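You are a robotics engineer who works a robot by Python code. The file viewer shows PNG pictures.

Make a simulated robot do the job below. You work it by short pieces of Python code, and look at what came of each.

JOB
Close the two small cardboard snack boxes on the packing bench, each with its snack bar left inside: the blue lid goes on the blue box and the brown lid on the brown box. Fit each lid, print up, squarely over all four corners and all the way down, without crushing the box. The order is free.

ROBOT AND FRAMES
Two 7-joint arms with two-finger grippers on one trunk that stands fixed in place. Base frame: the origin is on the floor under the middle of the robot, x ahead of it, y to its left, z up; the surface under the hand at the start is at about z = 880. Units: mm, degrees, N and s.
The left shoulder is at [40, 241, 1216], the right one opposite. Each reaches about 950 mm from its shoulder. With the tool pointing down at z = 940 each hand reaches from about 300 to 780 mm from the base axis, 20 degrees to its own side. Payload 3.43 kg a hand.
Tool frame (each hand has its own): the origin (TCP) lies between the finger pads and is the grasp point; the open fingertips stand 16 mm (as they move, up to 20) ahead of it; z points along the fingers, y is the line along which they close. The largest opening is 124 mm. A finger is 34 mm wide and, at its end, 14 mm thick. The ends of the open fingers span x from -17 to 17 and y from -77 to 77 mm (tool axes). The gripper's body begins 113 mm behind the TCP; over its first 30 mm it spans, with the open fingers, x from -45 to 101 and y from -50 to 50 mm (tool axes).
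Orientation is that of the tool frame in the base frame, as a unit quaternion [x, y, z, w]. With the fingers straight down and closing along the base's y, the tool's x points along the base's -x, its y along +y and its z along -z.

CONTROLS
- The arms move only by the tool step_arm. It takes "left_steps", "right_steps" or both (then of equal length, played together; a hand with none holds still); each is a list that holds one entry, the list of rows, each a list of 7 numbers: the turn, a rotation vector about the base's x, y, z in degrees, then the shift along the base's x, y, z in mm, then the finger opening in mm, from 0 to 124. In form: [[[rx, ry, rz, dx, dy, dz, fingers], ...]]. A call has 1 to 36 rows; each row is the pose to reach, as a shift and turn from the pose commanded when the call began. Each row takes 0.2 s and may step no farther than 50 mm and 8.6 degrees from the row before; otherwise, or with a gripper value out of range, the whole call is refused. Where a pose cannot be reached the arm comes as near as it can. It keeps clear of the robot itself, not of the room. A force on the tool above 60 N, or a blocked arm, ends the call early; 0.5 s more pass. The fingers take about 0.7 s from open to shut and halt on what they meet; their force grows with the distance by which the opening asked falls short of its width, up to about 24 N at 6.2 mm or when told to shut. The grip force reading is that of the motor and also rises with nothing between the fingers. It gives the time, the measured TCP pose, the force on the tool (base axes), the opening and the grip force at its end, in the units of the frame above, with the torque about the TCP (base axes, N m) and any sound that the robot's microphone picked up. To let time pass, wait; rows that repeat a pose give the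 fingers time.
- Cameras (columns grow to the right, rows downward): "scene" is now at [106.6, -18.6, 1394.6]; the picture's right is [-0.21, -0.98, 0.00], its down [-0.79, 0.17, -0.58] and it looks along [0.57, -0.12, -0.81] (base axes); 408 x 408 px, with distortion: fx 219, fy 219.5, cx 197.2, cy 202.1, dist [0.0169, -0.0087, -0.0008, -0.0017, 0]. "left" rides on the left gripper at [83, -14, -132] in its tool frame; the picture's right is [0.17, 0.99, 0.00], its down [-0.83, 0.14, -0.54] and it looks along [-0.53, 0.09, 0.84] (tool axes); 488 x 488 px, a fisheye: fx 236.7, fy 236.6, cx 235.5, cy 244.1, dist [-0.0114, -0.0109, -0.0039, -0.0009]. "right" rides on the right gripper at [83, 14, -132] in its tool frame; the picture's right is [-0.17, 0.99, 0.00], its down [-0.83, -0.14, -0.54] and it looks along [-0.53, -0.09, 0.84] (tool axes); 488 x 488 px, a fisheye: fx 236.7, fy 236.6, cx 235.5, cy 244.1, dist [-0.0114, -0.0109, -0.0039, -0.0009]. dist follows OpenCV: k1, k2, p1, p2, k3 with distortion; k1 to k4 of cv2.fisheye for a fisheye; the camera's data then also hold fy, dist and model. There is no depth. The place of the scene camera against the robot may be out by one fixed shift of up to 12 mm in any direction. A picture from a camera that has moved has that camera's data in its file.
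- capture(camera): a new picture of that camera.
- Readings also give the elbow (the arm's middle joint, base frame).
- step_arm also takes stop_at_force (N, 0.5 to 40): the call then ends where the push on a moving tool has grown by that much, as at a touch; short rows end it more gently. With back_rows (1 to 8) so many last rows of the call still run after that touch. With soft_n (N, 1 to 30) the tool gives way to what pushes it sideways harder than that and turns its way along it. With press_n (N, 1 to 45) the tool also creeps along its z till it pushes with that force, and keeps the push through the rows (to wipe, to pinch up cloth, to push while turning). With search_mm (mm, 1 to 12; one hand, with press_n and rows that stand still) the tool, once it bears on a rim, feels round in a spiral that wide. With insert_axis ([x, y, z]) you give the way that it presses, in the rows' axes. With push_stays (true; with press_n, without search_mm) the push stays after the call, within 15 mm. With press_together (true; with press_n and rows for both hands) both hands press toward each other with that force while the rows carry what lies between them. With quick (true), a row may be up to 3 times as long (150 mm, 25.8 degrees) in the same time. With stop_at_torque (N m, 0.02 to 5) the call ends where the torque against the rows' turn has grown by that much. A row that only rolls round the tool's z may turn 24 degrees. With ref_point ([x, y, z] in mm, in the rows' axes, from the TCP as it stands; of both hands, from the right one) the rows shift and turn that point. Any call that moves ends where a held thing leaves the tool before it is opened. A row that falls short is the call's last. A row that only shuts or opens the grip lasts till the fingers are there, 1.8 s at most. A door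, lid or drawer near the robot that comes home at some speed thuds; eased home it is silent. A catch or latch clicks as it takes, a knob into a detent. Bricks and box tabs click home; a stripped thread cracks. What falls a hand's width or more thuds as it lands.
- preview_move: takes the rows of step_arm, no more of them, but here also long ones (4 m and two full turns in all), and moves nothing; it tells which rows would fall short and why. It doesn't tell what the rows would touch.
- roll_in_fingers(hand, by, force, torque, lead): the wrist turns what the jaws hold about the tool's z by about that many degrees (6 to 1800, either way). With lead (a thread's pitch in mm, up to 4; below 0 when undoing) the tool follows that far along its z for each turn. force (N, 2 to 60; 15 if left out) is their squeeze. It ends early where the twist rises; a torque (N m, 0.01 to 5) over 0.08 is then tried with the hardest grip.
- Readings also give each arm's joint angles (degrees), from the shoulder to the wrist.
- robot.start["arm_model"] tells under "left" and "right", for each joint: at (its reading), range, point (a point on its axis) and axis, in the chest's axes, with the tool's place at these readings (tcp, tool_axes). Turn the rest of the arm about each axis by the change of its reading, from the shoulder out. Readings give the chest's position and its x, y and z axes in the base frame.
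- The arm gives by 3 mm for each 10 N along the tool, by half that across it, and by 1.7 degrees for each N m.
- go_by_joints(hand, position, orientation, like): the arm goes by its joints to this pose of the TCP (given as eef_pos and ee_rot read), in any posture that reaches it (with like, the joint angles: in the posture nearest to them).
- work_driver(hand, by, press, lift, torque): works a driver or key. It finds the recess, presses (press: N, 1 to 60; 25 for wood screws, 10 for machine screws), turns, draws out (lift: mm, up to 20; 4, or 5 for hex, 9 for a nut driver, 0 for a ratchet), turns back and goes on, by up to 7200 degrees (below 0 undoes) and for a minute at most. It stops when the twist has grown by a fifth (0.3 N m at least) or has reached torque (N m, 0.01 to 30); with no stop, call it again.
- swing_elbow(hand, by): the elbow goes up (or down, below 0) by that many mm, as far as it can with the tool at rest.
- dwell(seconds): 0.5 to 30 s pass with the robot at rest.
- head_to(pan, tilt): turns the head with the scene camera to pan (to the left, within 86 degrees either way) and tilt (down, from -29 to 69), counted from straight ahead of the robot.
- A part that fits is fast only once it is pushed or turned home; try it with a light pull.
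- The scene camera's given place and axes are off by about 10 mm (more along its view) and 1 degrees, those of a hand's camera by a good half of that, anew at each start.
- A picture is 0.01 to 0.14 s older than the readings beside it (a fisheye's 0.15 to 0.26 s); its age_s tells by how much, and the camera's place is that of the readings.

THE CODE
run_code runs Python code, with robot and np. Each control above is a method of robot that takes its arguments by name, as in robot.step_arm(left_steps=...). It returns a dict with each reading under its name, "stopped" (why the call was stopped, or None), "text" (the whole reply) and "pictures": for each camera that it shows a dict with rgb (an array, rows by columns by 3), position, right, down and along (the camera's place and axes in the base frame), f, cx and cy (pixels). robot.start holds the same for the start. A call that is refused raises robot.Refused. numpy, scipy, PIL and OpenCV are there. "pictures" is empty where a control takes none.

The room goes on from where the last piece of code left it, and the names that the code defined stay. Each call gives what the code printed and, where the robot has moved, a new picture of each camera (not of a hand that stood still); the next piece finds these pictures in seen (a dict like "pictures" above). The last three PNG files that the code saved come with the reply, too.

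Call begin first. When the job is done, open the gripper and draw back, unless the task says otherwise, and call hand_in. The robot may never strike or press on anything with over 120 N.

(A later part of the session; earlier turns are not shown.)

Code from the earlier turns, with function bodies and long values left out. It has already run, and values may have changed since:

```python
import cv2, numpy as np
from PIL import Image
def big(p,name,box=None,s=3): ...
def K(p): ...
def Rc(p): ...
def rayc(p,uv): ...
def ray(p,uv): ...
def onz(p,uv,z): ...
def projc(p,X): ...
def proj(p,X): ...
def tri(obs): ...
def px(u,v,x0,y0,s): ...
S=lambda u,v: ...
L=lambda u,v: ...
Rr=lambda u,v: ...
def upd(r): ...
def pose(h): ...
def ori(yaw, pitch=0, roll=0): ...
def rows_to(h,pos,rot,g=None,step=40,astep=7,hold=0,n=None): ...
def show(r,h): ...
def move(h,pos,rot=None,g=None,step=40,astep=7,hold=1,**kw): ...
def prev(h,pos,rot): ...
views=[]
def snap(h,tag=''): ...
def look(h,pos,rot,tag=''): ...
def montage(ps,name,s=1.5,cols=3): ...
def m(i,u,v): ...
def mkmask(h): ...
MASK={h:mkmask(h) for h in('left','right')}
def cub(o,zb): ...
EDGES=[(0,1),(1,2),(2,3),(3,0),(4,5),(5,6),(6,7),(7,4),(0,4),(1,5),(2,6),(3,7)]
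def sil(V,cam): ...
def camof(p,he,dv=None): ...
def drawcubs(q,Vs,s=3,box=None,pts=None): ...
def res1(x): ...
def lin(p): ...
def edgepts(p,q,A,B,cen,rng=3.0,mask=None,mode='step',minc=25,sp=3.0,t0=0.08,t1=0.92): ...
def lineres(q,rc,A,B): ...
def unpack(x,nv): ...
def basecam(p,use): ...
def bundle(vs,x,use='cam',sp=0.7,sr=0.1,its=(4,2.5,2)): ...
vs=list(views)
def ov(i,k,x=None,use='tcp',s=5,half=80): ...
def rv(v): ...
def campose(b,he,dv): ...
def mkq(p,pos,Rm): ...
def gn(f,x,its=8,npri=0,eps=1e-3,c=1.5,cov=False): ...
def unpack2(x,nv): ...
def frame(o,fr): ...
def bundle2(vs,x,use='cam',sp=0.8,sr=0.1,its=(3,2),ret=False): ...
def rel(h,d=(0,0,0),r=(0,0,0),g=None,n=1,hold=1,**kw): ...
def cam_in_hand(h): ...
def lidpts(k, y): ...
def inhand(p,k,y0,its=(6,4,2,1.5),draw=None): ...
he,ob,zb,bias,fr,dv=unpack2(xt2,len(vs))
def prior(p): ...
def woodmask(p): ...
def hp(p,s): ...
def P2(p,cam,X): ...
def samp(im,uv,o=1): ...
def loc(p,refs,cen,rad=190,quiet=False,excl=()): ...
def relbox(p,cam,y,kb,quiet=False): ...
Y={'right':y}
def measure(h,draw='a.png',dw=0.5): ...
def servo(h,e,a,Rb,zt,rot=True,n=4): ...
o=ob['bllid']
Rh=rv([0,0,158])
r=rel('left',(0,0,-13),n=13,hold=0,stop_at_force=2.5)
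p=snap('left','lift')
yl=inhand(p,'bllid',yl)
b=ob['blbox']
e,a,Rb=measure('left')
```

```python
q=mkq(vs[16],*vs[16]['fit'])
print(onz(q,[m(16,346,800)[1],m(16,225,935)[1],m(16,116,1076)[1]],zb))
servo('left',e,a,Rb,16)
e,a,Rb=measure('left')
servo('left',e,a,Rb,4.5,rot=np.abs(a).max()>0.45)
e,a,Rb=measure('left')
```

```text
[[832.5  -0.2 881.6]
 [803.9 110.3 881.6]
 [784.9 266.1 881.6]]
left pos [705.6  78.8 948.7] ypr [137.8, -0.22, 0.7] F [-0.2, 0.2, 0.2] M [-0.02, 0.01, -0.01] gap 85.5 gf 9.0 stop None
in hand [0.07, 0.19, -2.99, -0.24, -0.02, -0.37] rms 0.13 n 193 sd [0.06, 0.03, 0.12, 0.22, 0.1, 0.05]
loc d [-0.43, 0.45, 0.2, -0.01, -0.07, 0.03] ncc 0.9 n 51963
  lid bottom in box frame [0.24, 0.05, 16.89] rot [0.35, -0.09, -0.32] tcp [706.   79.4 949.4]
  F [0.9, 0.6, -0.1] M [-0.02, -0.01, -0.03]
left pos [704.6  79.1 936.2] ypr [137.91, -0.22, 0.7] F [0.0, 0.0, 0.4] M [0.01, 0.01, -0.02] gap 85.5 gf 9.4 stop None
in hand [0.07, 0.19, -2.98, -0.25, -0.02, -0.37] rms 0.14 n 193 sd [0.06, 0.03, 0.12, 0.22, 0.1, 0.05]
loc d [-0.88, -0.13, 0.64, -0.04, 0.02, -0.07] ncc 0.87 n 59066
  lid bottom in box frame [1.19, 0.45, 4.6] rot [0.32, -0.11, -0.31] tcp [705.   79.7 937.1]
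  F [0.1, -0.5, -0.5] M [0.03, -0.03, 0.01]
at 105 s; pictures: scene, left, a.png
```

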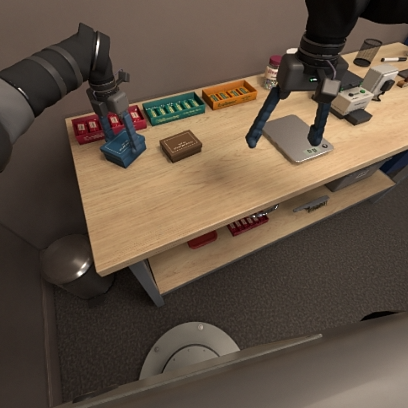

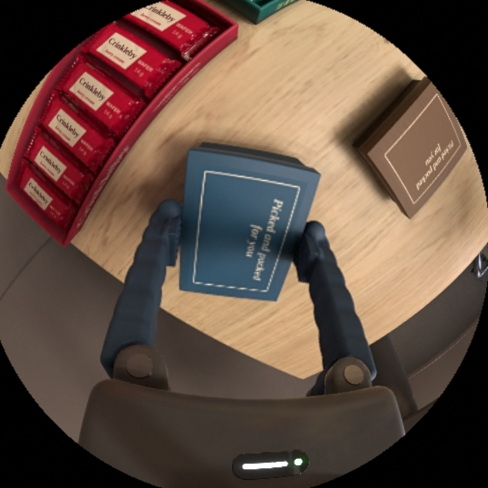

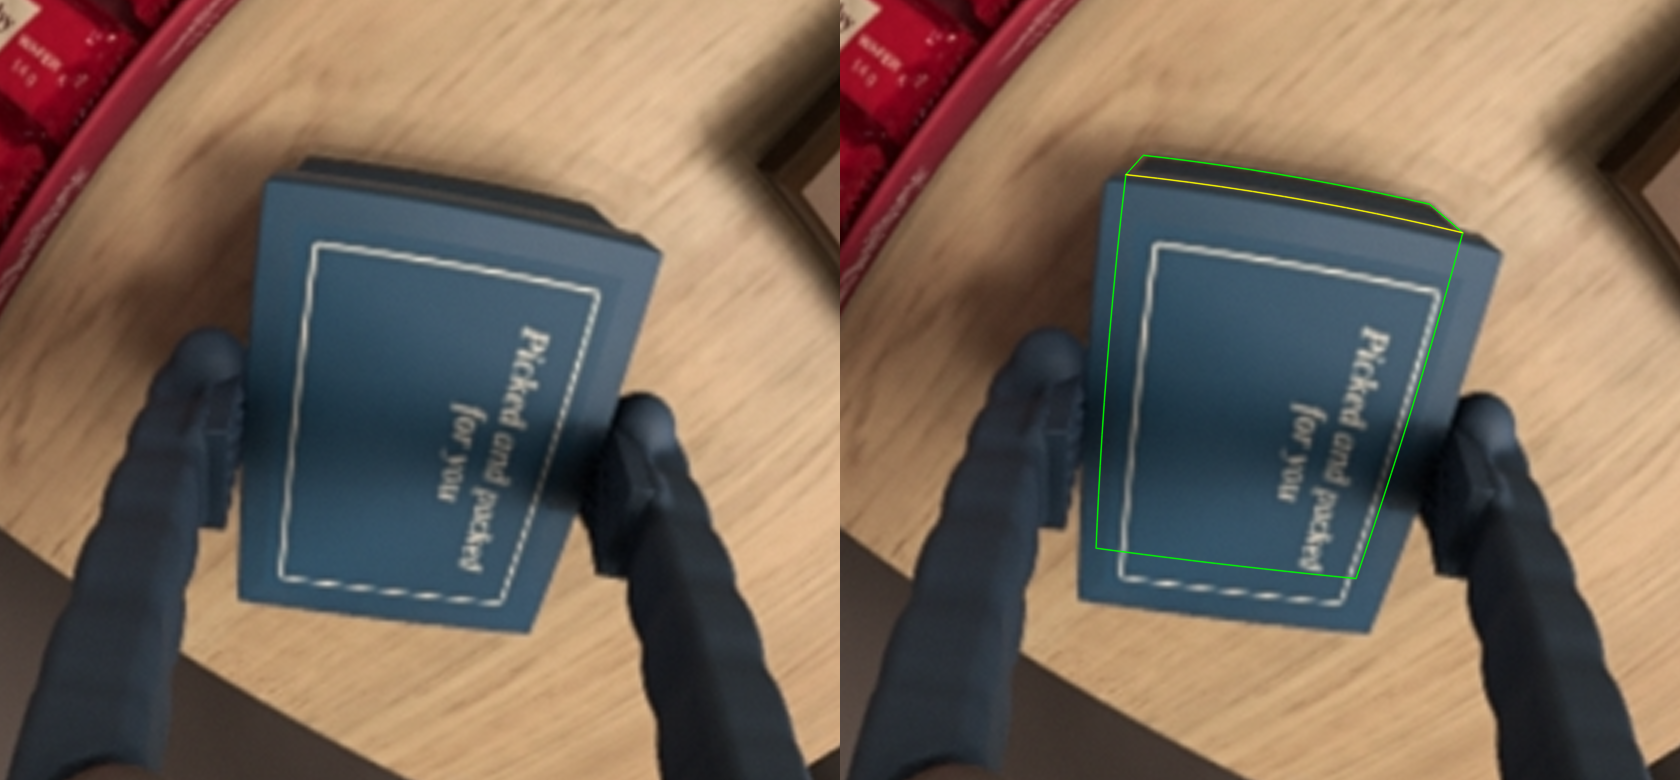

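```python
rel('left',Rb@[-1.1,-0.4,-1.5],(0,0,0.25),n=2,hold=2)
e,a,Rb=measure('left')
for k in range(3):
    if np.abs(e[:2]).max()<0.35 and e[2]<2.2: break
    rel('left',Rb@[-e[0]*.8,-e[1]*.8,1.6-e[2]],n=2,hold=2,stop_at_force=2.5)
    e,a,Rb=measure('left')
```

```text
left pos [705.3  78.7 934.4] ypr [138.42, -0.16, 0.55] F [-0.1, -0.3, 0.3] M [-0.01, -0.02, -0.03] gap 85.5 gf 8.7 stop None
in hand [0.07, 0.19, -2.99, -0.24, -0.02, -0.36] rms 0.14 n 193 sd [0.06, 0.03, 0.12, 0.22, 0.1, 0.05]
loc d [-0.85, 0.18, 0.43, -0.05, -0.11, -0.02] ncc 0.83 n 60120
  lid bottom in box frame [0.07, 0.46, 2.5] rot [0.33, -0.11, 0.2] tcp [705.8  78.9 935. ]
  F [-0.9, 0.9, -0.5] M [-0.03, 0.01, -0.01]
left pos [707.   79.7 935. ] ypr [138.31, -0.2, 0.44] F [0.5, 0.2, 1.1] M [-0.06, -0.03, 0.01] gap 85.5 gf 9.6 stop None
in hand [0.07, 0.19, -2.99, -0.24, -0.0, -0.36] rms 0.14 n 193 sd [0.06, 0.03, 0.12, 0.22, 0.1, 0.05]
loc d [-0.19, 0.37, 0.07, -0.1, -0.04, 0.0] ncc 0.82 n 60961
  lid bottom in box frame [-0.3, -0.85, 2.54] rot [0.06, -0.18, 0.14] tcp [706.9  79.6 935. ]
  F [0.4, 0.7, 1.0] M [-0.07, -0.03, -0.01]
left pos [706.6  78.5 933.8] ypr [138.42, -0.24, 0.34] F [0.0, 0.6, 1.6] M [-0.12, -0.02, -0.03] gap 85.5 gf 8.7 stop None
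in hand [0.1, 0.19, -2.97, -0.26, 0.18, -0.36] rms 0.13 n 193 sd [0.06, 0.03, 0.12, 0.22, 0.1, 0.05]
loc d [-0.44, -0.0, 0.59, 0.0, -0.08, -0.09] ncc 0.88 n 59914
  lid bottom in box frame [-0.96, -0.03, 2.09] rot [0.1, 0.07, 0.13] tcp [706.8  78.6 934.6]
  F [0.3, -0.4, 0.8] M [-0.12, -0.03, -0.02]
left pos [704.9  77.6 933.9] ypr [138.42, -0.24, 0.34] F [0.2, 0.3, 2.0] M [-0.06, -0.01, 0.01] gap 85.5 gf 8.6 stop stopped in row 4 (left hand): the force on the tool changed by as much as was asked; the commanded pose now lies on the row's line, as far along as the tool got
in hand [0.12, 0.19, -2.94, -0.31, 0.38, -0.35] rms 0.13 n 193 sd [0.06, 0.03, 0.12, 0.22, 0.09, 0.05]
loc d [-0.67, 0.18, 0.14, -0.01, -0.06, -0.03] ncc 0.82 n 61195
  lid bottom in box frame [-0.26, 1.18, 2.03] rot [0.02, 0.22, 0.15] tcp [705.5  78.1 934.5]
  F [0.0, 1.0, 1.2] M [-0.06, -0.01, -0.03]
at 112 s; pictures: scene, a.png
```

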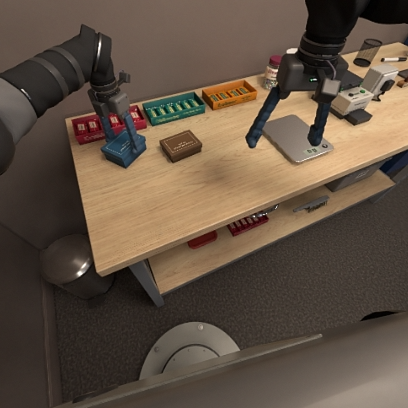

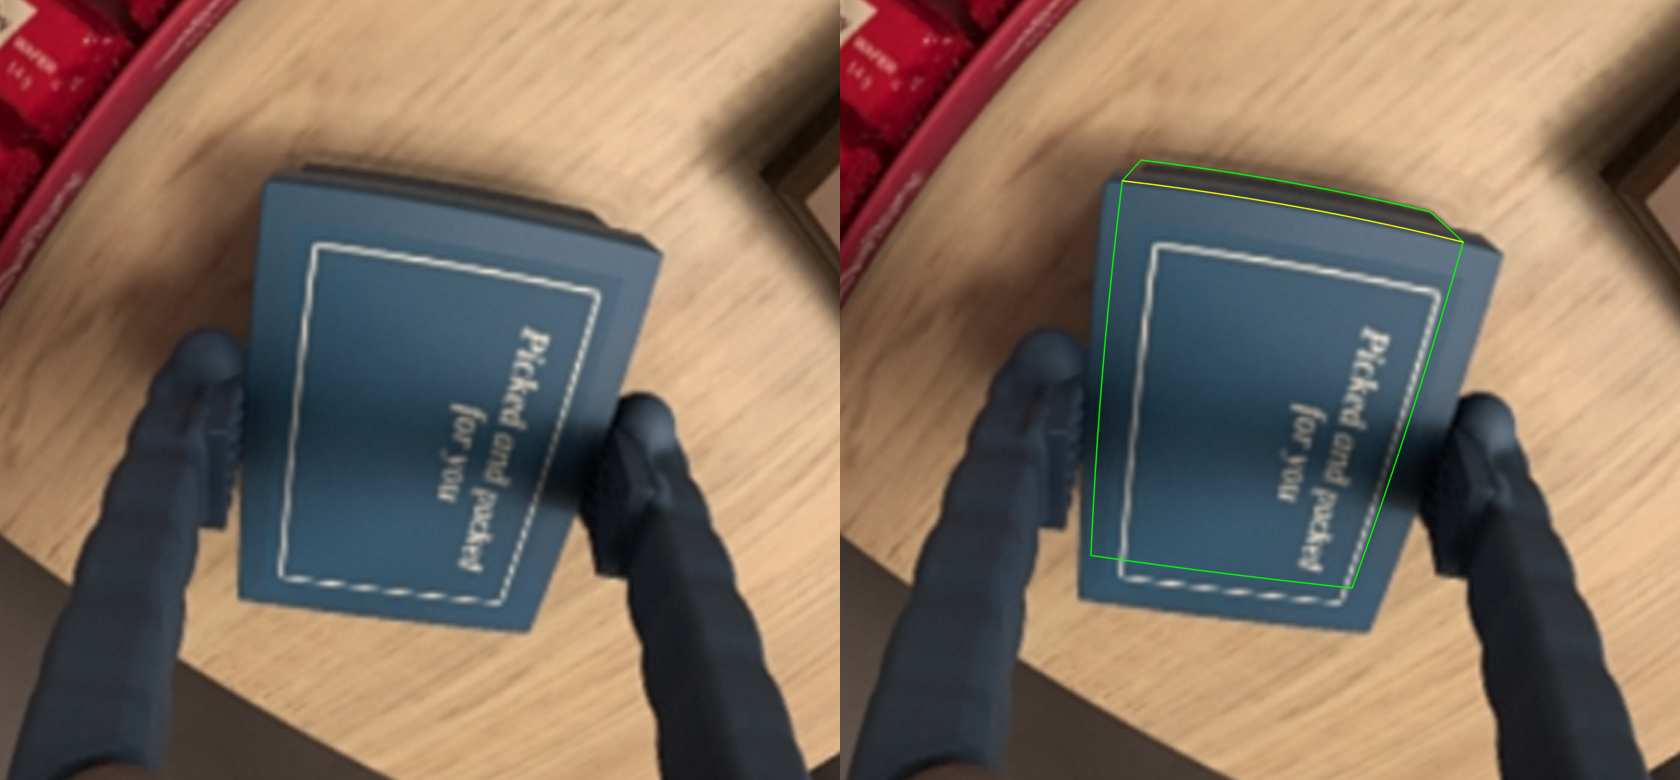

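```python
rel('left',(0,0,10),n=4,hold=1)
e,a,Rb=measure('left',draw=None)
rel('left',(0,0,25),n=2,hold=1)
e,a,Rb=measure('left',draw=None);pA=views[-1]
rel('left',Rb@[95,0,10],n=5,hold=2)
upd(robot.dwell(seconds=0.5));pB=snap('left','box');pB['fit2']=loc(pB,[vs[i] for i in(14,15,16)],ob['blbox'])
for p,nm,bx in((pA,'a.png',(170,110,340,220)),(pB,'b.png',(160,0,380,220))):
    q=mkq(p,*p['fit2']);Image.fromarray(np.hstack([drawcubs(q,[],5 if p is pA else 4,bx),drawcubs(q,[cub(ob['blbox'],zb)],5 if p is pA else 4,bx)])).save(nm)
```

```text
left pos [705.5  78.2 943.8] ypr [138.31, -0.24, 0.34] F [-0.2, -0.3, -0.7] M [0.01, -0.03, 0.03] gap 85.5 gf 8.8 stop None
in hand [0.12, 0.19, -2.94, -0.3, 0.39, -0.35] rms 0.13 n 193 sd [0.06, 0.03, 0.12, 0.22, 0.09, 0.05]
loc d [-0.42, 0.24, -0.28, 0.02, 0.03, -0.0] ncc 0.89 n 55810
  lid bottom in box frame [-0.7, 0.58, 11.84] rot [-0.04, 0.12, 0.15] tcp [706.2  78.3 944.3]
  F [0.8, 0.3, 0.2] M [-0.02, 0.0, 0.03]
left pos [705.2  78.  969. ] ypr [138.31, -0.24, 0.34] F [0.5, -0.5, 0.6] M [0.02, -0.03, 0.0] gap 85.5 gf 9.0 stop None
in hand [0.12, 0.19, -2.93, -0.3, 0.39, -0.35] rms 0.13 n 193 sd [0.06, 0.03, 0.12, 0.22, 0.09, 0.05]
loc d [-0.81, 0.17, 0.48, -0.06, -0.07, -0.01] ncc 0.75 n 48591
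  lid bottom in box frame [-1.18, 0.6, 36.89] rot [-0.07, 0.21, 0.19] tcp [706.5  77.9 969.3]
  F [0.0, 0.7, -0.2] M [0.0, 0.0, 0.01]
left pos [634.7 142.6 977.8] ypr [138.06, -0.2, 0.44] F [-0.2, -0.5, -0.5] M [-0.01, 0.02, -0.01] gap 85.5 gf 9.1 stop None
loc d [-0.73, 0.37, 0.02, -0.03, -0.04, 0.07] ncc 0.86 n 40208
at 117 s; pictures: scene, left, a.png, b.png
```

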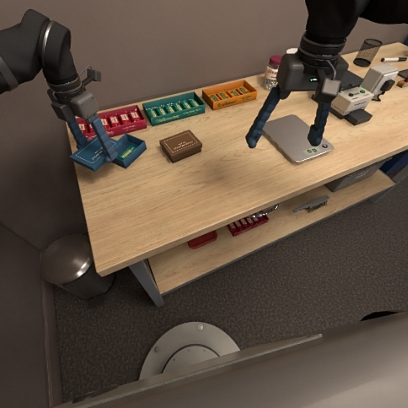

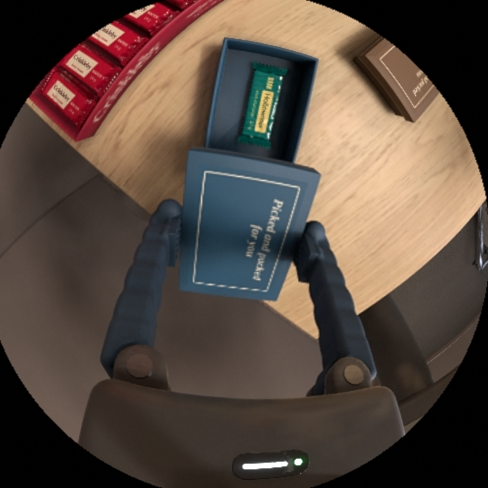

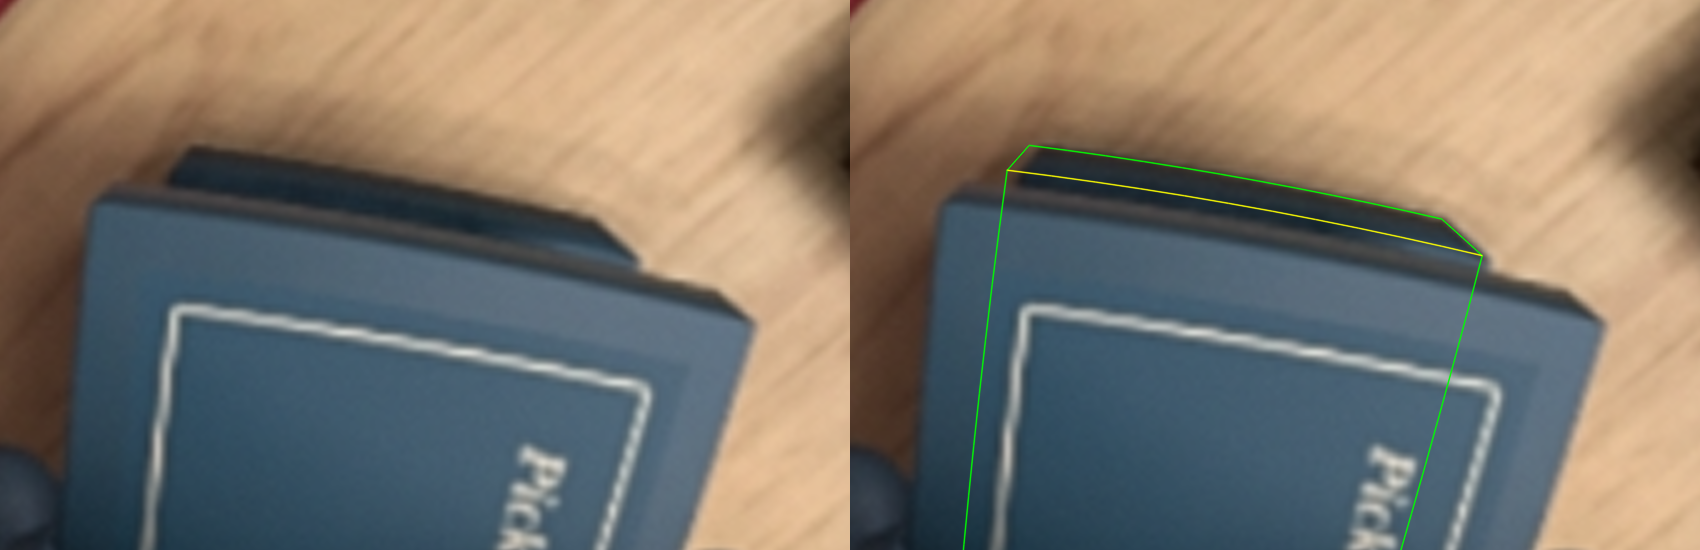

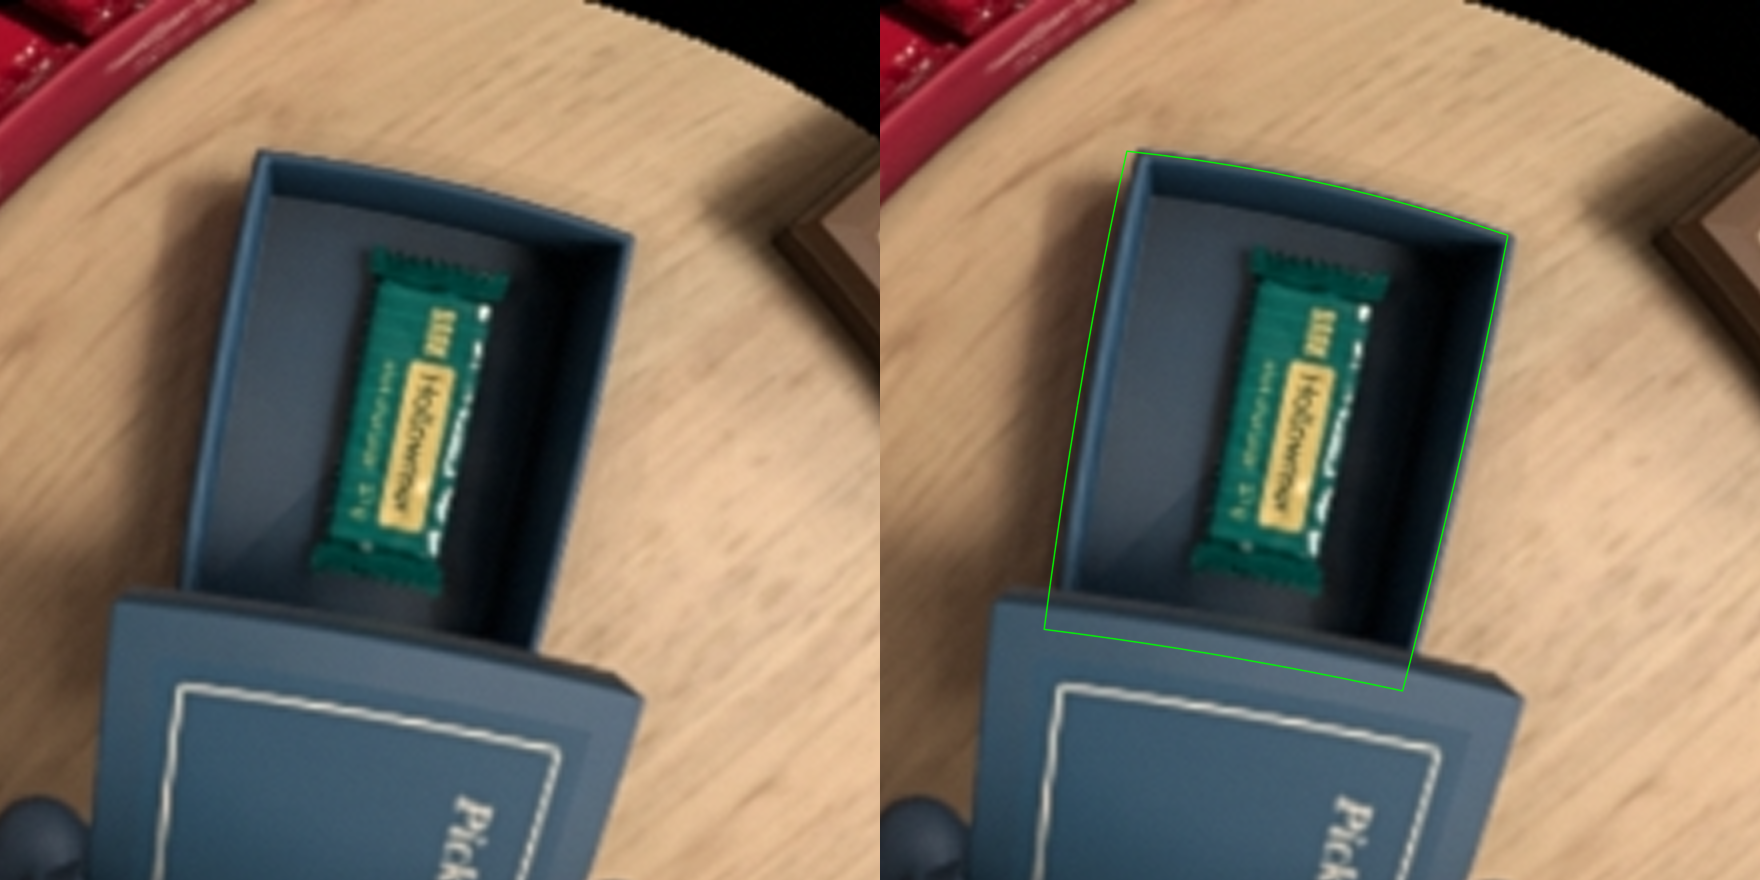

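```python
rel('left',Rb@[22,0,-5],n=2,hold=2)
upd(robot.dwell(seconds=0.5));pC=snap('left','box');pC['fit2']=loc(pC,[vs[i] for i in(14,15,16)],ob['blbox'])
def fitbox(ps,o0,free=(0,1,2),its=(4,2,1.5)):
    o=o0.copy()
    for rng in its:
        obs=[];V=cub(o,zb)
        for p in ps:
            q=mkq(p,*p.get('fit2',p.get('fit')))
            mk=MASK[p['h']].copy()
            if 'fit2' in p:
                qh=mkq(p,*cam_in_hand(p['h']));LV=lidpts('bllid',Y['left'])[:8]
                uv=np.vstack([proj(qh,np.linspace(LV[a],LV[b],10)) for a,b in EDGES])
                lm=np.zeros((488,488),np.uint8);cv2.fillConvexPoly(lm,cv2.convexHull(uv.astype(np.int32)),1)
                mk&=cv2.dilate(lm,np.ones((7,7),np.uint8))==0
            for a,b in sil(V,q['position'])[0]:
                uv=edgepts(p,q,V[a],V[b],V.mean(0),rng,mk,sp=2)
                if len(uv)>2: obs.append((q,a,b,rayc(p,uv)))
        def f(z):
            oo=o.copy();oo[list(free)]=z;V=cub(oo,zb)
            return np.concatenate([lineres(q,rc,V[a],V[b])/0.25 for q,a,b,rc in obs])
        z,cost,sd=gn(f,o[list(free)],5);o[list(free)]=z
    print(o.round(2).tolist(),'rms',(f(z).std()*.25).round(2),[(a,b,len(rc)) for q,a,b,rc in obs]);return o
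o0=ob['blbox'].copy();print(o0.round(2).tolist())
for p in(vs[14],vs[15],vs[16],pA,pB,pC): fitbox([p],o0)
fitbox([pC],o0,(0,1,2,3,4))
on=fitbox([pB,pC],o0)
q=mkq(pC,*pC['fit2']);bx=(160,0,380,220);Image.fromarray(np.hstack([drawcubs(q,[],4,bx),drawcubs(q,[cub(on,zb)],4,bx)])).save('a.png')
```

```text
left pos [620.  158.  974.7] ypr [138.06, -0.35, 0.38] F [-0.3, -0.3, -0.8] M [0.0, 0.02, 0.01] gap 85.5 gf 8.4 stop None
loc d [-1.1, 0.09, 0.08, -0.01, -0.01, 0.02] ncc 0.85 n 37343
[705.88, 79.07, -42.17, 109.75, 80.28, 913.89]
[705.76, 78.88, -42.14, 109.75, 80.28, 913.89] rms 0.19 [(0, 1, 35), (2, 3, 39), (3, 0, 34), (5, 6, 47), (1, 5, 5)]
[705.88, 79.07, -42.17, 109.75, 80.28, 913.89] rms 0.15 [(0, 1, 36), (1, 2, 50), (6, 7, 37), (2, 6, 3)]
[705.93, 79.09, -42.23, 109.75, 80.28, 913.89] rms 0.17 [(0, 1, 39), (1, 2, 55), (3, 0, 9), (6, 7, 42), (2, 6, 5)]
[705.89, 78.56, -42.3, 109.75, 80.28, 913.89] rms 0.06 [(6, 7, 41), (2, 6, 4)]
[705.72, 77.79, -42.42, 109.75, 80.28, 913.89] rms 0.09 [(1, 2, 55), (2, 3, 48)]
[705.44, 78.13, -42.3, 109.75, 80.28, 913.89] rms 0.2 [(0, 1, 47), (1, 2, 57), (2, 3, 31)]
[705.87, 78.44, -42.32, 110.24, 81.31, 913.89] rms 0.14 [(0, 1, 47), (1, 2, 57), (2, 3, 32)]
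[705.62, 77.92, -42.44, 109.75, 80.28, 913.89] rms 0.23 [(1, 2, 55), (2, 3, 48), (0, 1, 47), (1, 2, 57), (2, 3, 31)]
at 119 s; pictures: scene, left, a.png
```

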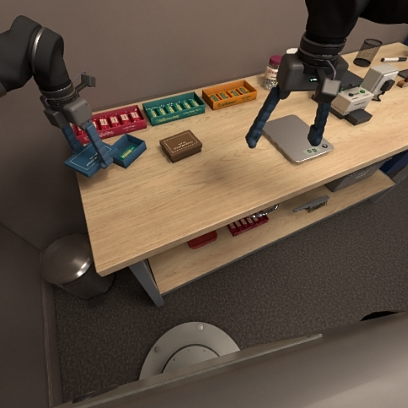

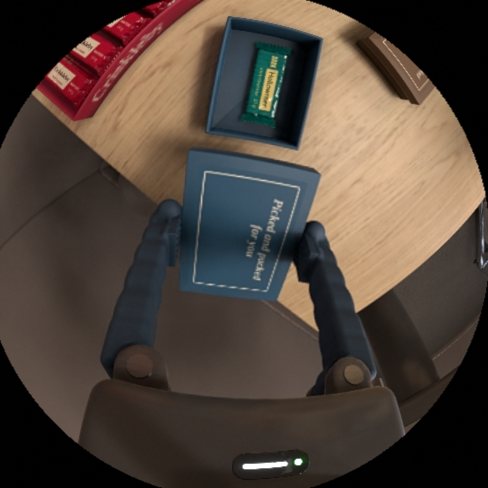

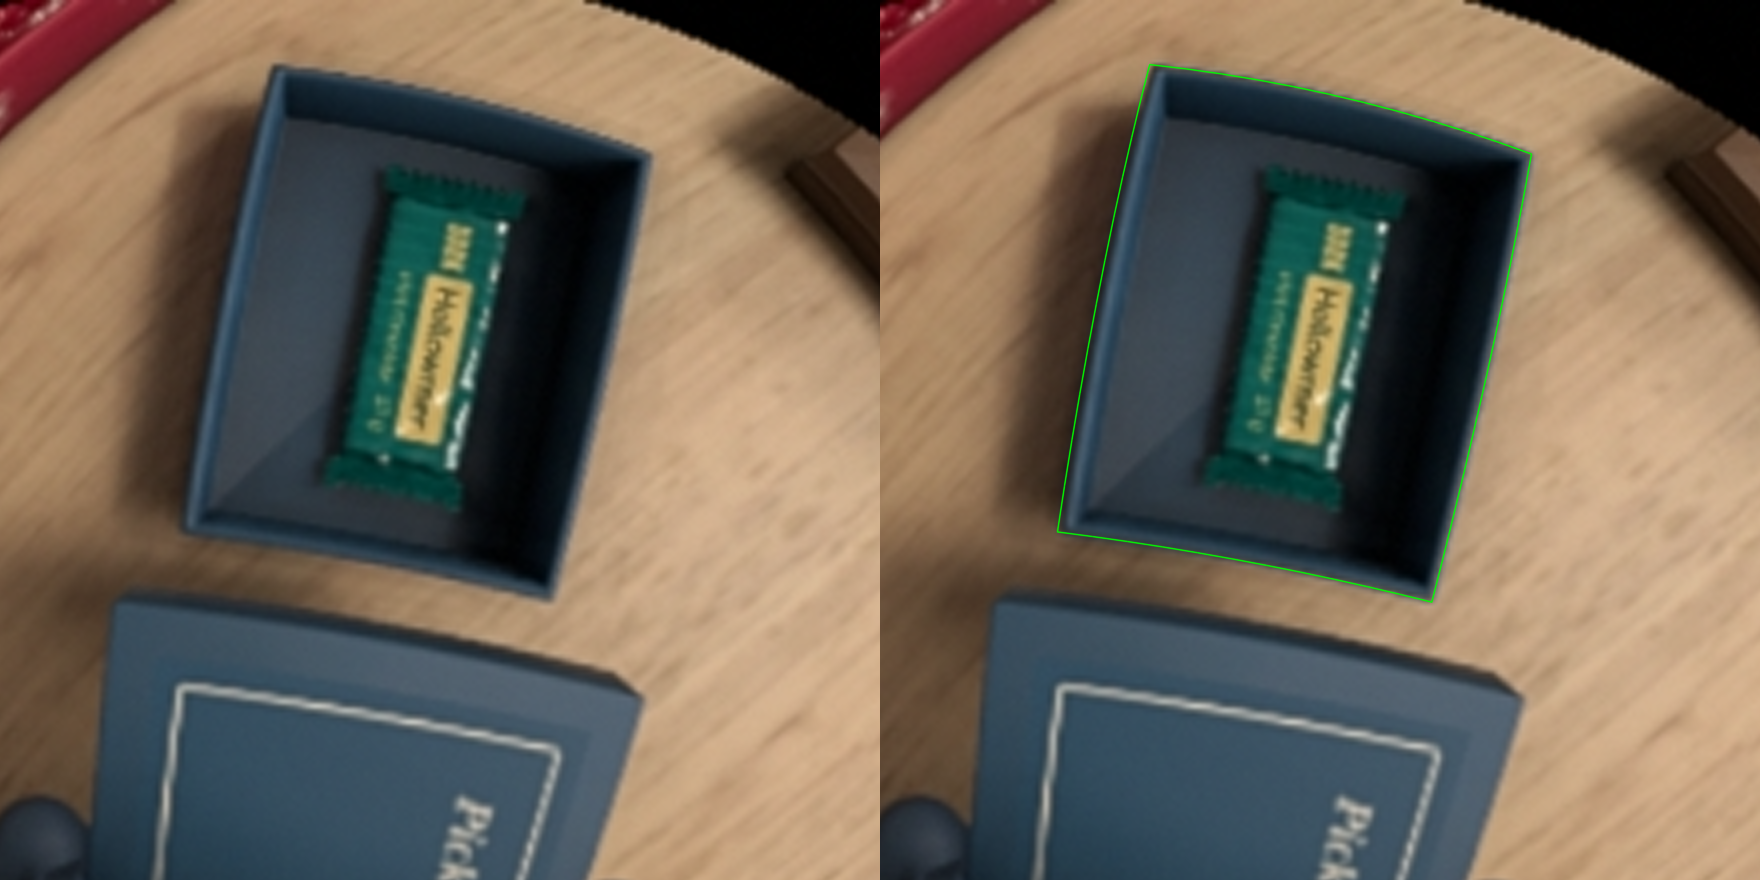

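```python
lin0=lin
def linb(p):
    if 'linb' not in p:
        im=p['rgb'].astype(float);c=(im[...,0]-1.6*im[...,2])*1.5;p['linb']=np.dstack([c,c,c])
    return p['linb']
lin=linb
print('old views');oo=fitbox([vs[i] for i in(13,14,15,16)],o0,(0,1,2,3,4,5))
for p in(vs[14],vs[15],vs[16]): fitbox([p],oo)
print('new')
for p in(pA,pB,pC): fitbox([p],oo)
fitbox([pC],oo,(0,1,2,3,4))
on=fitbox([pA,pB,pC],oo)
lin=lin0
ims=[]
for p,bx in((pC,(190,0,340,160)),(pA,(180,110,330,270))):
    q=mkq(p,*p['fit2']);ims.append(drawcubs(q,[cub(on,zb)],6,bx))
Image.fromarray(np.hstack(ims)).save('a.png')
```

```text
old views
[705.02, 78.11, -42.14, 109.62, 80.09, 914.71] rms 0.38 [(0, 1, 32), (2, 3, 24), (3, 0, 45), (1, 5, 5), (0, 1, 35), (2, 3, 39), (3, 0, 39), (1, 5, 4), (0, 1, 36), (1, 2, 50), (3, 0, 32), (6, 7, 6), (0, 1, 39), (1, 2, 55), (3, 0, 56)]
[704.86, 77.91, -42.25, 109.62, 80.09, 914.71] rms 0.2 [(0, 1, 35), (2, 3, 39), (3, 0, 39), (1, 5, 4)]
[703.69, 79.12, -42.06, 109.62, 80.09, 914.71] rms 0.39 [(0, 1, 23), (1, 2, 50), (3, 0, 32), (6, 7, 37), (2, 6, 3)]
[703.74, 79.52, -42.14, 109.62, 80.09, 914.71] rms 0.39 [(0, 1, 28), (1, 2, 54), (3, 0, 56), (6, 7, 42), (2, 6, 5), (3, 7, 3)]
new
[705.18, 80.53, -42.79, 109.62, 80.09, 914.71] rms 0.12 [(6, 7, 41)]
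[704.49, 77.46, -42.42, 109.62, 80.09, 914.71] rms 0.13 [(1, 2, 54), (2, 3, 47), (3, 0, 57)]
[705.18, 76.99, -42.27, 109.62, 80.09, 914.71] rms 0.28 [(0, 1, 47), (1, 2, 57), (2, 3, 31), (3, 0, 54)]
[705.28, 76.91, -42.3, 109.9, 79.88, 914.71] rms 0.29 [(0, 1, 47), (1, 2, 57), (2, 3, 30), (3, 0, 53)]
[704.8, 77.24, -42.44, 109.62, 80.09, 914.71] rms 0.34 [(6, 7, 3), (1, 2, 54), (2, 3, 48), (3, 0, 57), (0, 1, 47), (1, 2, 57), (2, 3, 29), (3, 0, 54)]
at 119 s; pictures: a.png
```

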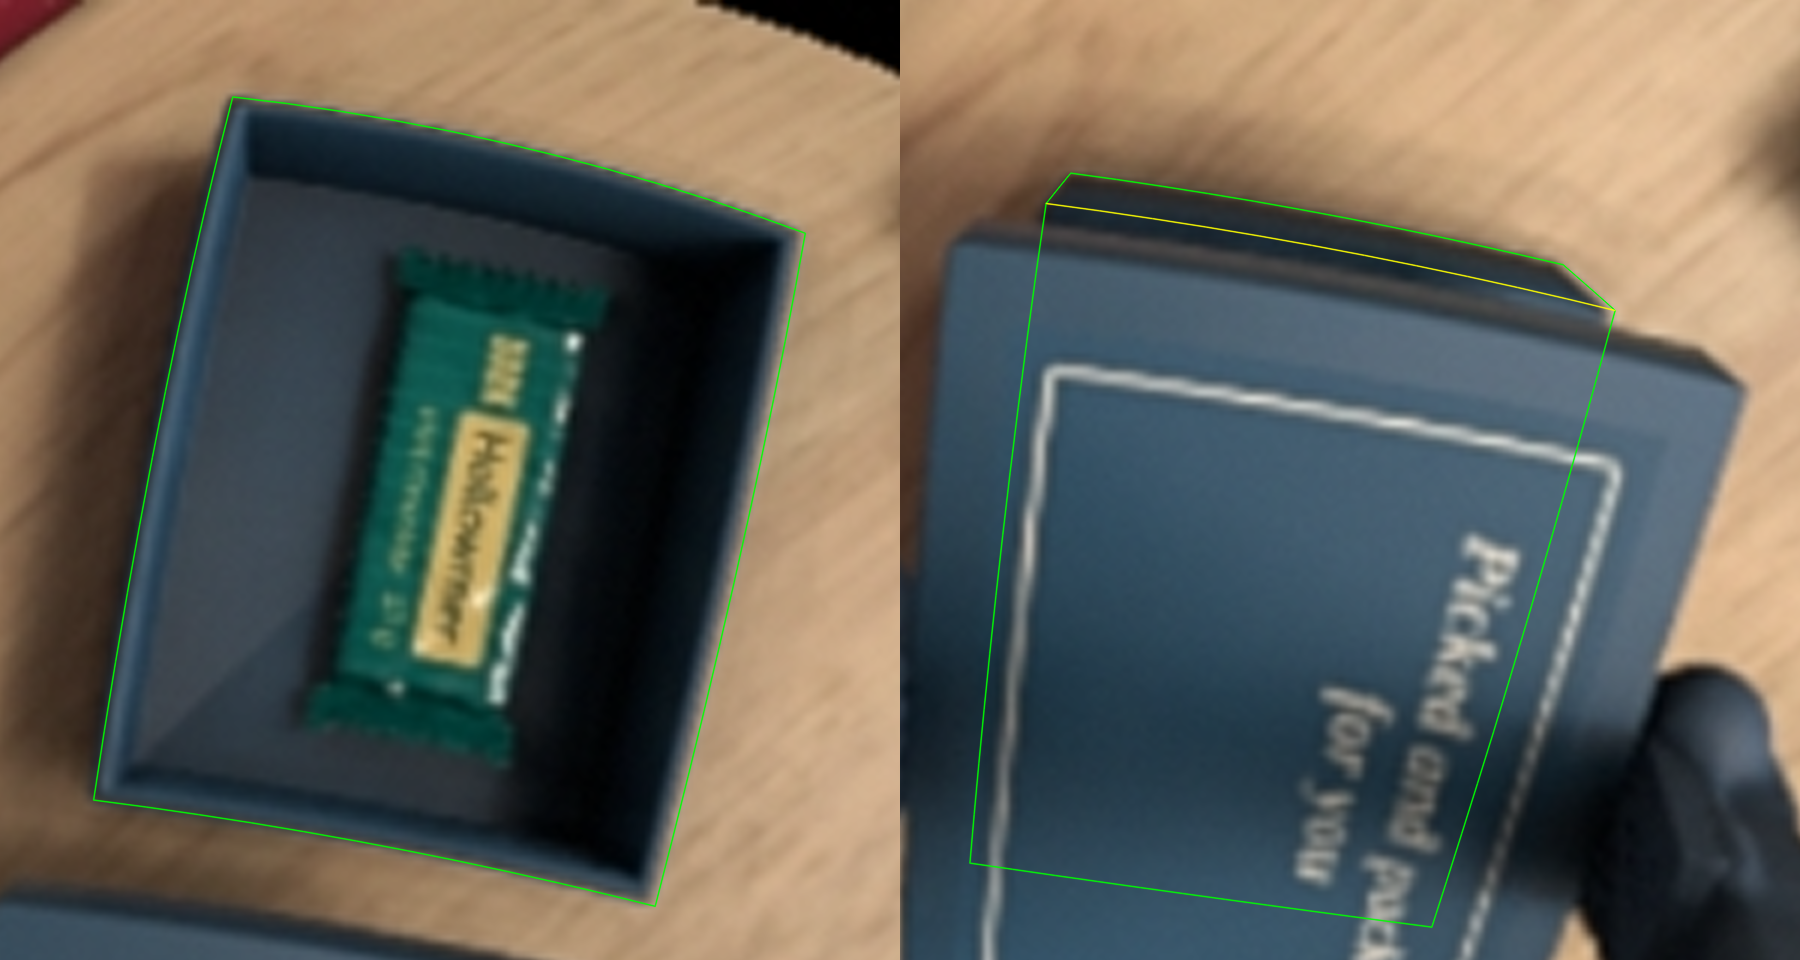

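```python
from PIL import ImageDraw
def profiles(p,q,cen,Rm,Ln,W,t=(-.3,.3)):
    out=[]
    for ax,sg in((1,1),(1,-1),(0,1),(0,-1)):
        s=np.arange(-7,7.01,.1);half=(W if ax==1 else Ln)/2;oth=(Ln if ax==1 else W)
        acc=[]
        for u in np.linspace(*t,40)*oth:
            X=np.zeros((len(s),3));X[:,ax]=sg*(half+s);X[:,1-ax]=u
            uv=proj(q,X@Rm.T+cen);acc.append(np.stack([samp(p['rgb'][...,c].astype(float),uv) for c in range(3)],1))
        out.append(np.mean(acc,0))
    return s,out
def plot(rows,name):
    Wd,Ht=420,280;im=Image.new('RGB',(Wd*4,Ht*len(rows)),'white');d=ImageDraw.Draw(im)
    for j,(lab,(s,out)) in enumerate(rows):
        for i,pr in enumerate(out):
            for g in range(-7,8): d.line([(i*Wd+(g+7)*28+10,j*Ht+15),(i*Wd+(g+7)*28+10,j*Ht+Ht-10)],fill='black' if g==0 else (220,220,220))
            for c,col in enumerate(('red','green','blue')): d.line([(i*Wd+(a+7)*28+10,j*Ht+Ht-10-b) for a,b in zip(s,pr[:,c])],fill=col,width=2)
            d.text((i*Wd+10,j*Ht),lab+' '+['+y','-y','+x','-x'][i],fill='black')
    im.save(name)
on=np.array([705.45,77.9,-42.35,109.6,79.8,914.2])
rows=[]
for lab,p,o in(('v16',vs[16],np.r_[o0[:3],on[3:]]),('pB',pB,on),('pC',pC,on)):
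    q=mkq(p,*p.get('fit2',p.get('fit')));rows.append((lab,profiles(p,q,np.array([o[0],o[1],o[5]]),rv([0,0,o[2]+180]),o[3],o[4])))
y_=Y['left'];rows.append(('lid',profiles(pC,mkq(pC,*cam_in_hand('left')),y_[:3]-[0,0,.9],rv(y_[3:]),115.7,85.7,(-.45,-.3))))
plot(rows,'a.png')
```

```text
at 119 s; pictures: a.png
```

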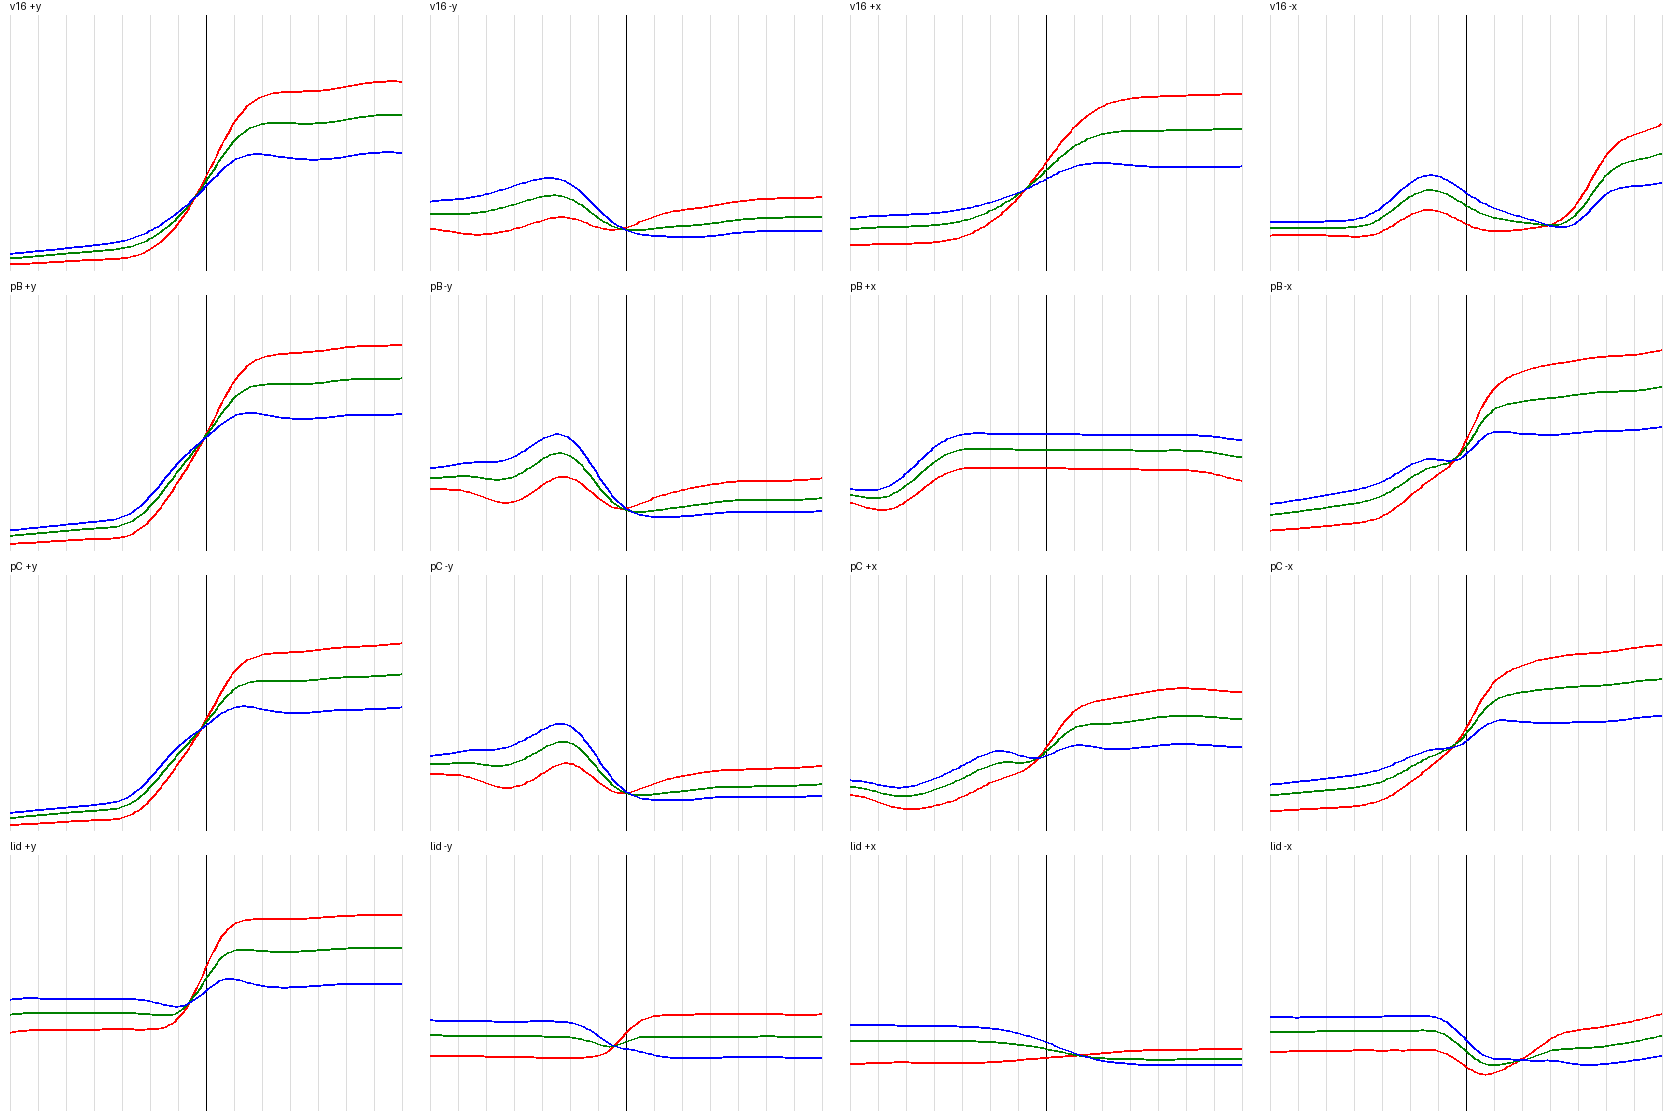

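```python
ob=dict(ob);ob['blbox']=np.array([705.11,77.53,-42.35,109.6,79.8,913.89])
rel('left',Rb@[-117,0,-5],n=6,hold=2)
e,a,Rb=measure('left',draw=None)
servo('left',e,a,Rb,16,rot=False)
e,a,Rb=measure('left',draw=None)
servo('left',e,a,Rb,8,rot=False)
e,a,Rb=measure('left')
```

```text
left pos [705.   78.4 970.2] ypr [138.06, -0.35, 0.38] F [-0.1, -0.1, 0.0] M [-0.01, -0.01, -0.03] gap 85.5 gf 8.6 stop None
in hand [0.08, 0.19, -2.95, -0.28, 0.38, -0.35] rms 0.13 n 193 sd [0.06, 0.03, 0.11, 0.22, 0.09, 0.05]
loc d [-0.91, 0.25, -0.28, 0.08, -0.08, 0.0] ncc 0.76 n 48268
  lid bottom in box frame [1.53, -1.04, 37.84] rot [0.16, 0.26, 0.29] tcp [704.9  79.5 970.3]
  F [-1.0, 0.3, 0.1] M [0.0, 0.01, 0.02]
left pos [706.1  76.7 947.3] ypr [138.27, -0.27, 0.59] F [-0.2, 0.1, -0.1] M [0.01, -0.03, -0.01] gap 85.5 gf 8.6 stop None
in hand [0.09, 0.19, -2.95, -0.28, 0.38, -0.35] rms 0.13 n 193 sd [0.06, 0.03, 0.11, 0.22, 0.09, 0.05]
loc d [-0.37, -0.41, -0.69, 0.05, 0.01, 0.01] ncc 0.8 n 57088
  lid bottom in box frame [-1.12, 0.01, 15.03] rot [0.17, 0.2, 0.28] tcp [706.1  76.9 947.5]
  F [-0.4, -0.3, 0.1] M [0.01, 0.01, -0.04]
left pos [705.6  78.1 939.4] ypr [138.16, -0.26, 0.59] F [-1.1, 0.5, -0.2] M [0.01, -0.02, -0.01] gap 85.5 gf 8.9 stop None
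in hand [0.09, 0.19, -2.96, -0.28, 0.37, -0.35] rms 0.13 n 193 sd [0.06, 0.03, 0.11, 0.22, 0.1, 0.05]
loc d [-1.14, -0.84, -0.01, 0.06, -0.1, -0.09] ncc 0.9 n 56268
  lid bottom in box frame [0.05, -0.01, 7.54] rot [0.17, 0.19, 0.28] tcp [705.3  77.7 940. ]
  F [0.0, -0.1, -0.2] M [0.01, 0.02, 0.04]
at 124 s; pictures: scene, left, a.png
```

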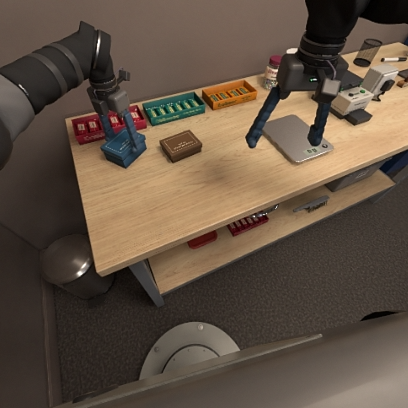

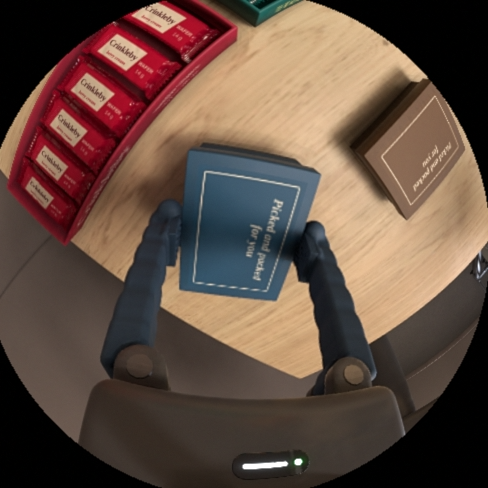

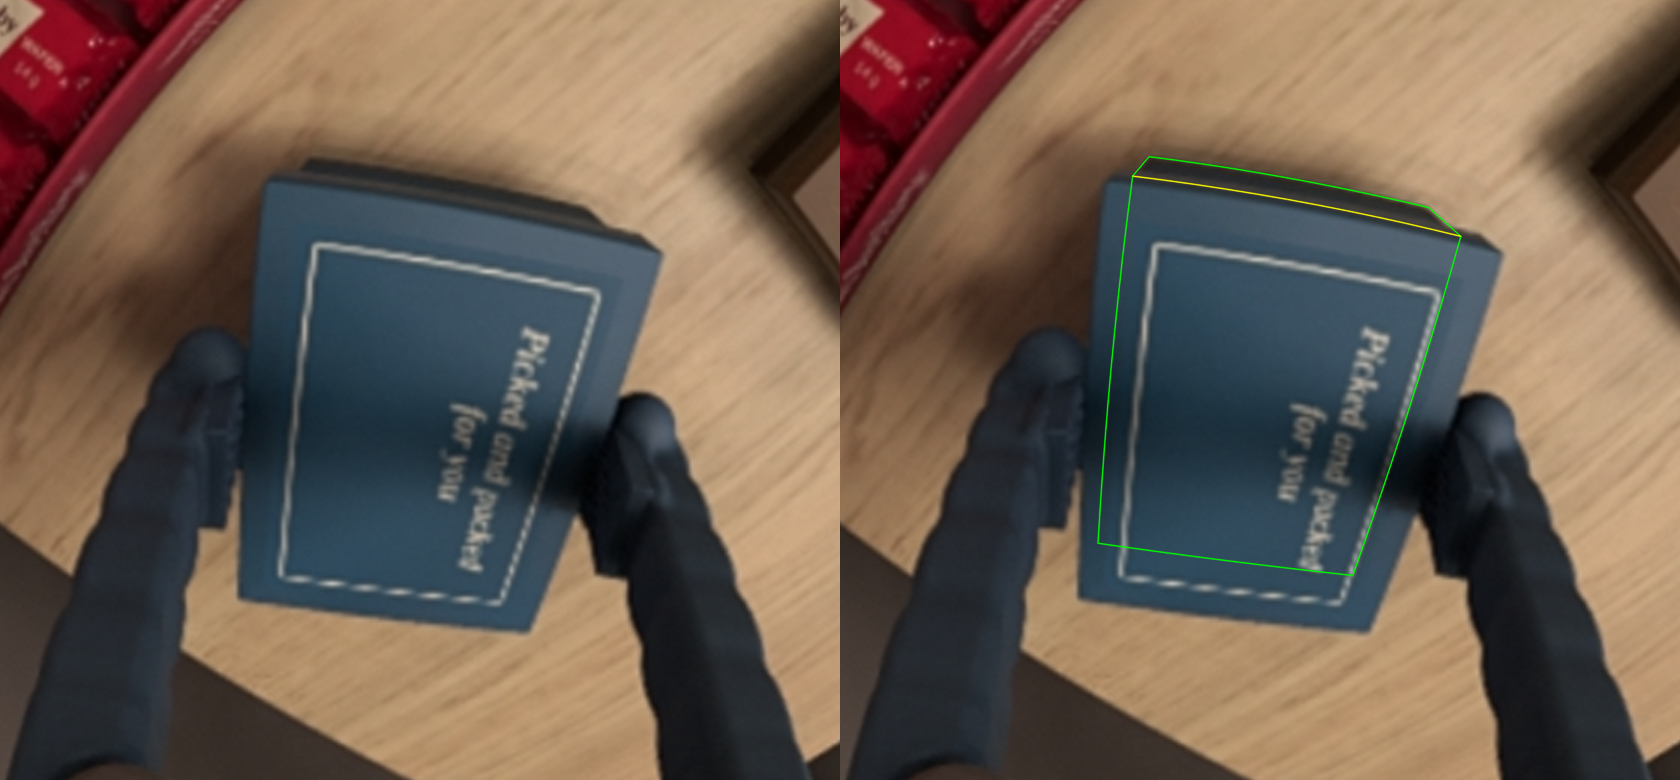

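```python
rel('left',(0,0,-3.5),n=4,hold=2)
e,a,Rb=measure('left')
if np.abs(e[:2]).max()<0.55:
    r=rel('left',Rb@[-e[0]*.3,-e[1]*.3,-5],n=6,hold=1,stop_at_force=2.5)
    e,a,Rb=measure('left')
```

```text
left pos [706.3  77.5 936.4] ypr [138.16, -0.26, 0.59] F [-0.1, -0.5, 0.1] M [-0.02, -0.02, 0.02] gap 85.5 gf 8.2 stop None
in hand [0.09, 0.19, -2.95, -0.27, 0.37, -0.35] rms 0.13 n 193 sd [0.06, 0.03, 0.11, 0.22, 0.09, 0.05]
loc d [-1.54, -0.16, 0.23, -0.06, -0.03, -0.02] ncc 0.89 n 58437
  lid bottom in box frame [-0.03, 0.05, 4.5] rot [0.18, 0.18, 0.27] tcp [705.3  77.6 936.9]
  F [0.0, -0.1, -0.3] M [0.02, 0.01, 0.04]
left pos [704.7  76.5 935.1] ypr [138.27, -0.35, 0.38] F [-0.4, 0.0, 0.0] M [0.03, -0.02, -0.01] gap 85.5 gf 8.2 stop stopped in row 5 (left hand): the force on the tool changed by as much as was asked; the commanded pose now lies on the row's line, as far along as the tool got
in hand [0.09, 0.19, -2.96, -0.28, 0.38, -0.34] rms 0.13 n 193 sd [0.06, 0.03, 0.11, 0.22, 0.09, 0.05]
loc d [-0.07, 0.24, -0.34, -0.0, -0.08, -0.02] ncc 0.81 n 61037
  lid bottom in box frame [-0.72, 0.61, 2.42] rot [0.11, 0.21, 0.28] tcp [705.4  76.7 934.9]
  F [0.2, -1.1, 0.5] M [0.03, -0.04, -0.04]
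at 128 s; pictures: scene, left, a.png
```

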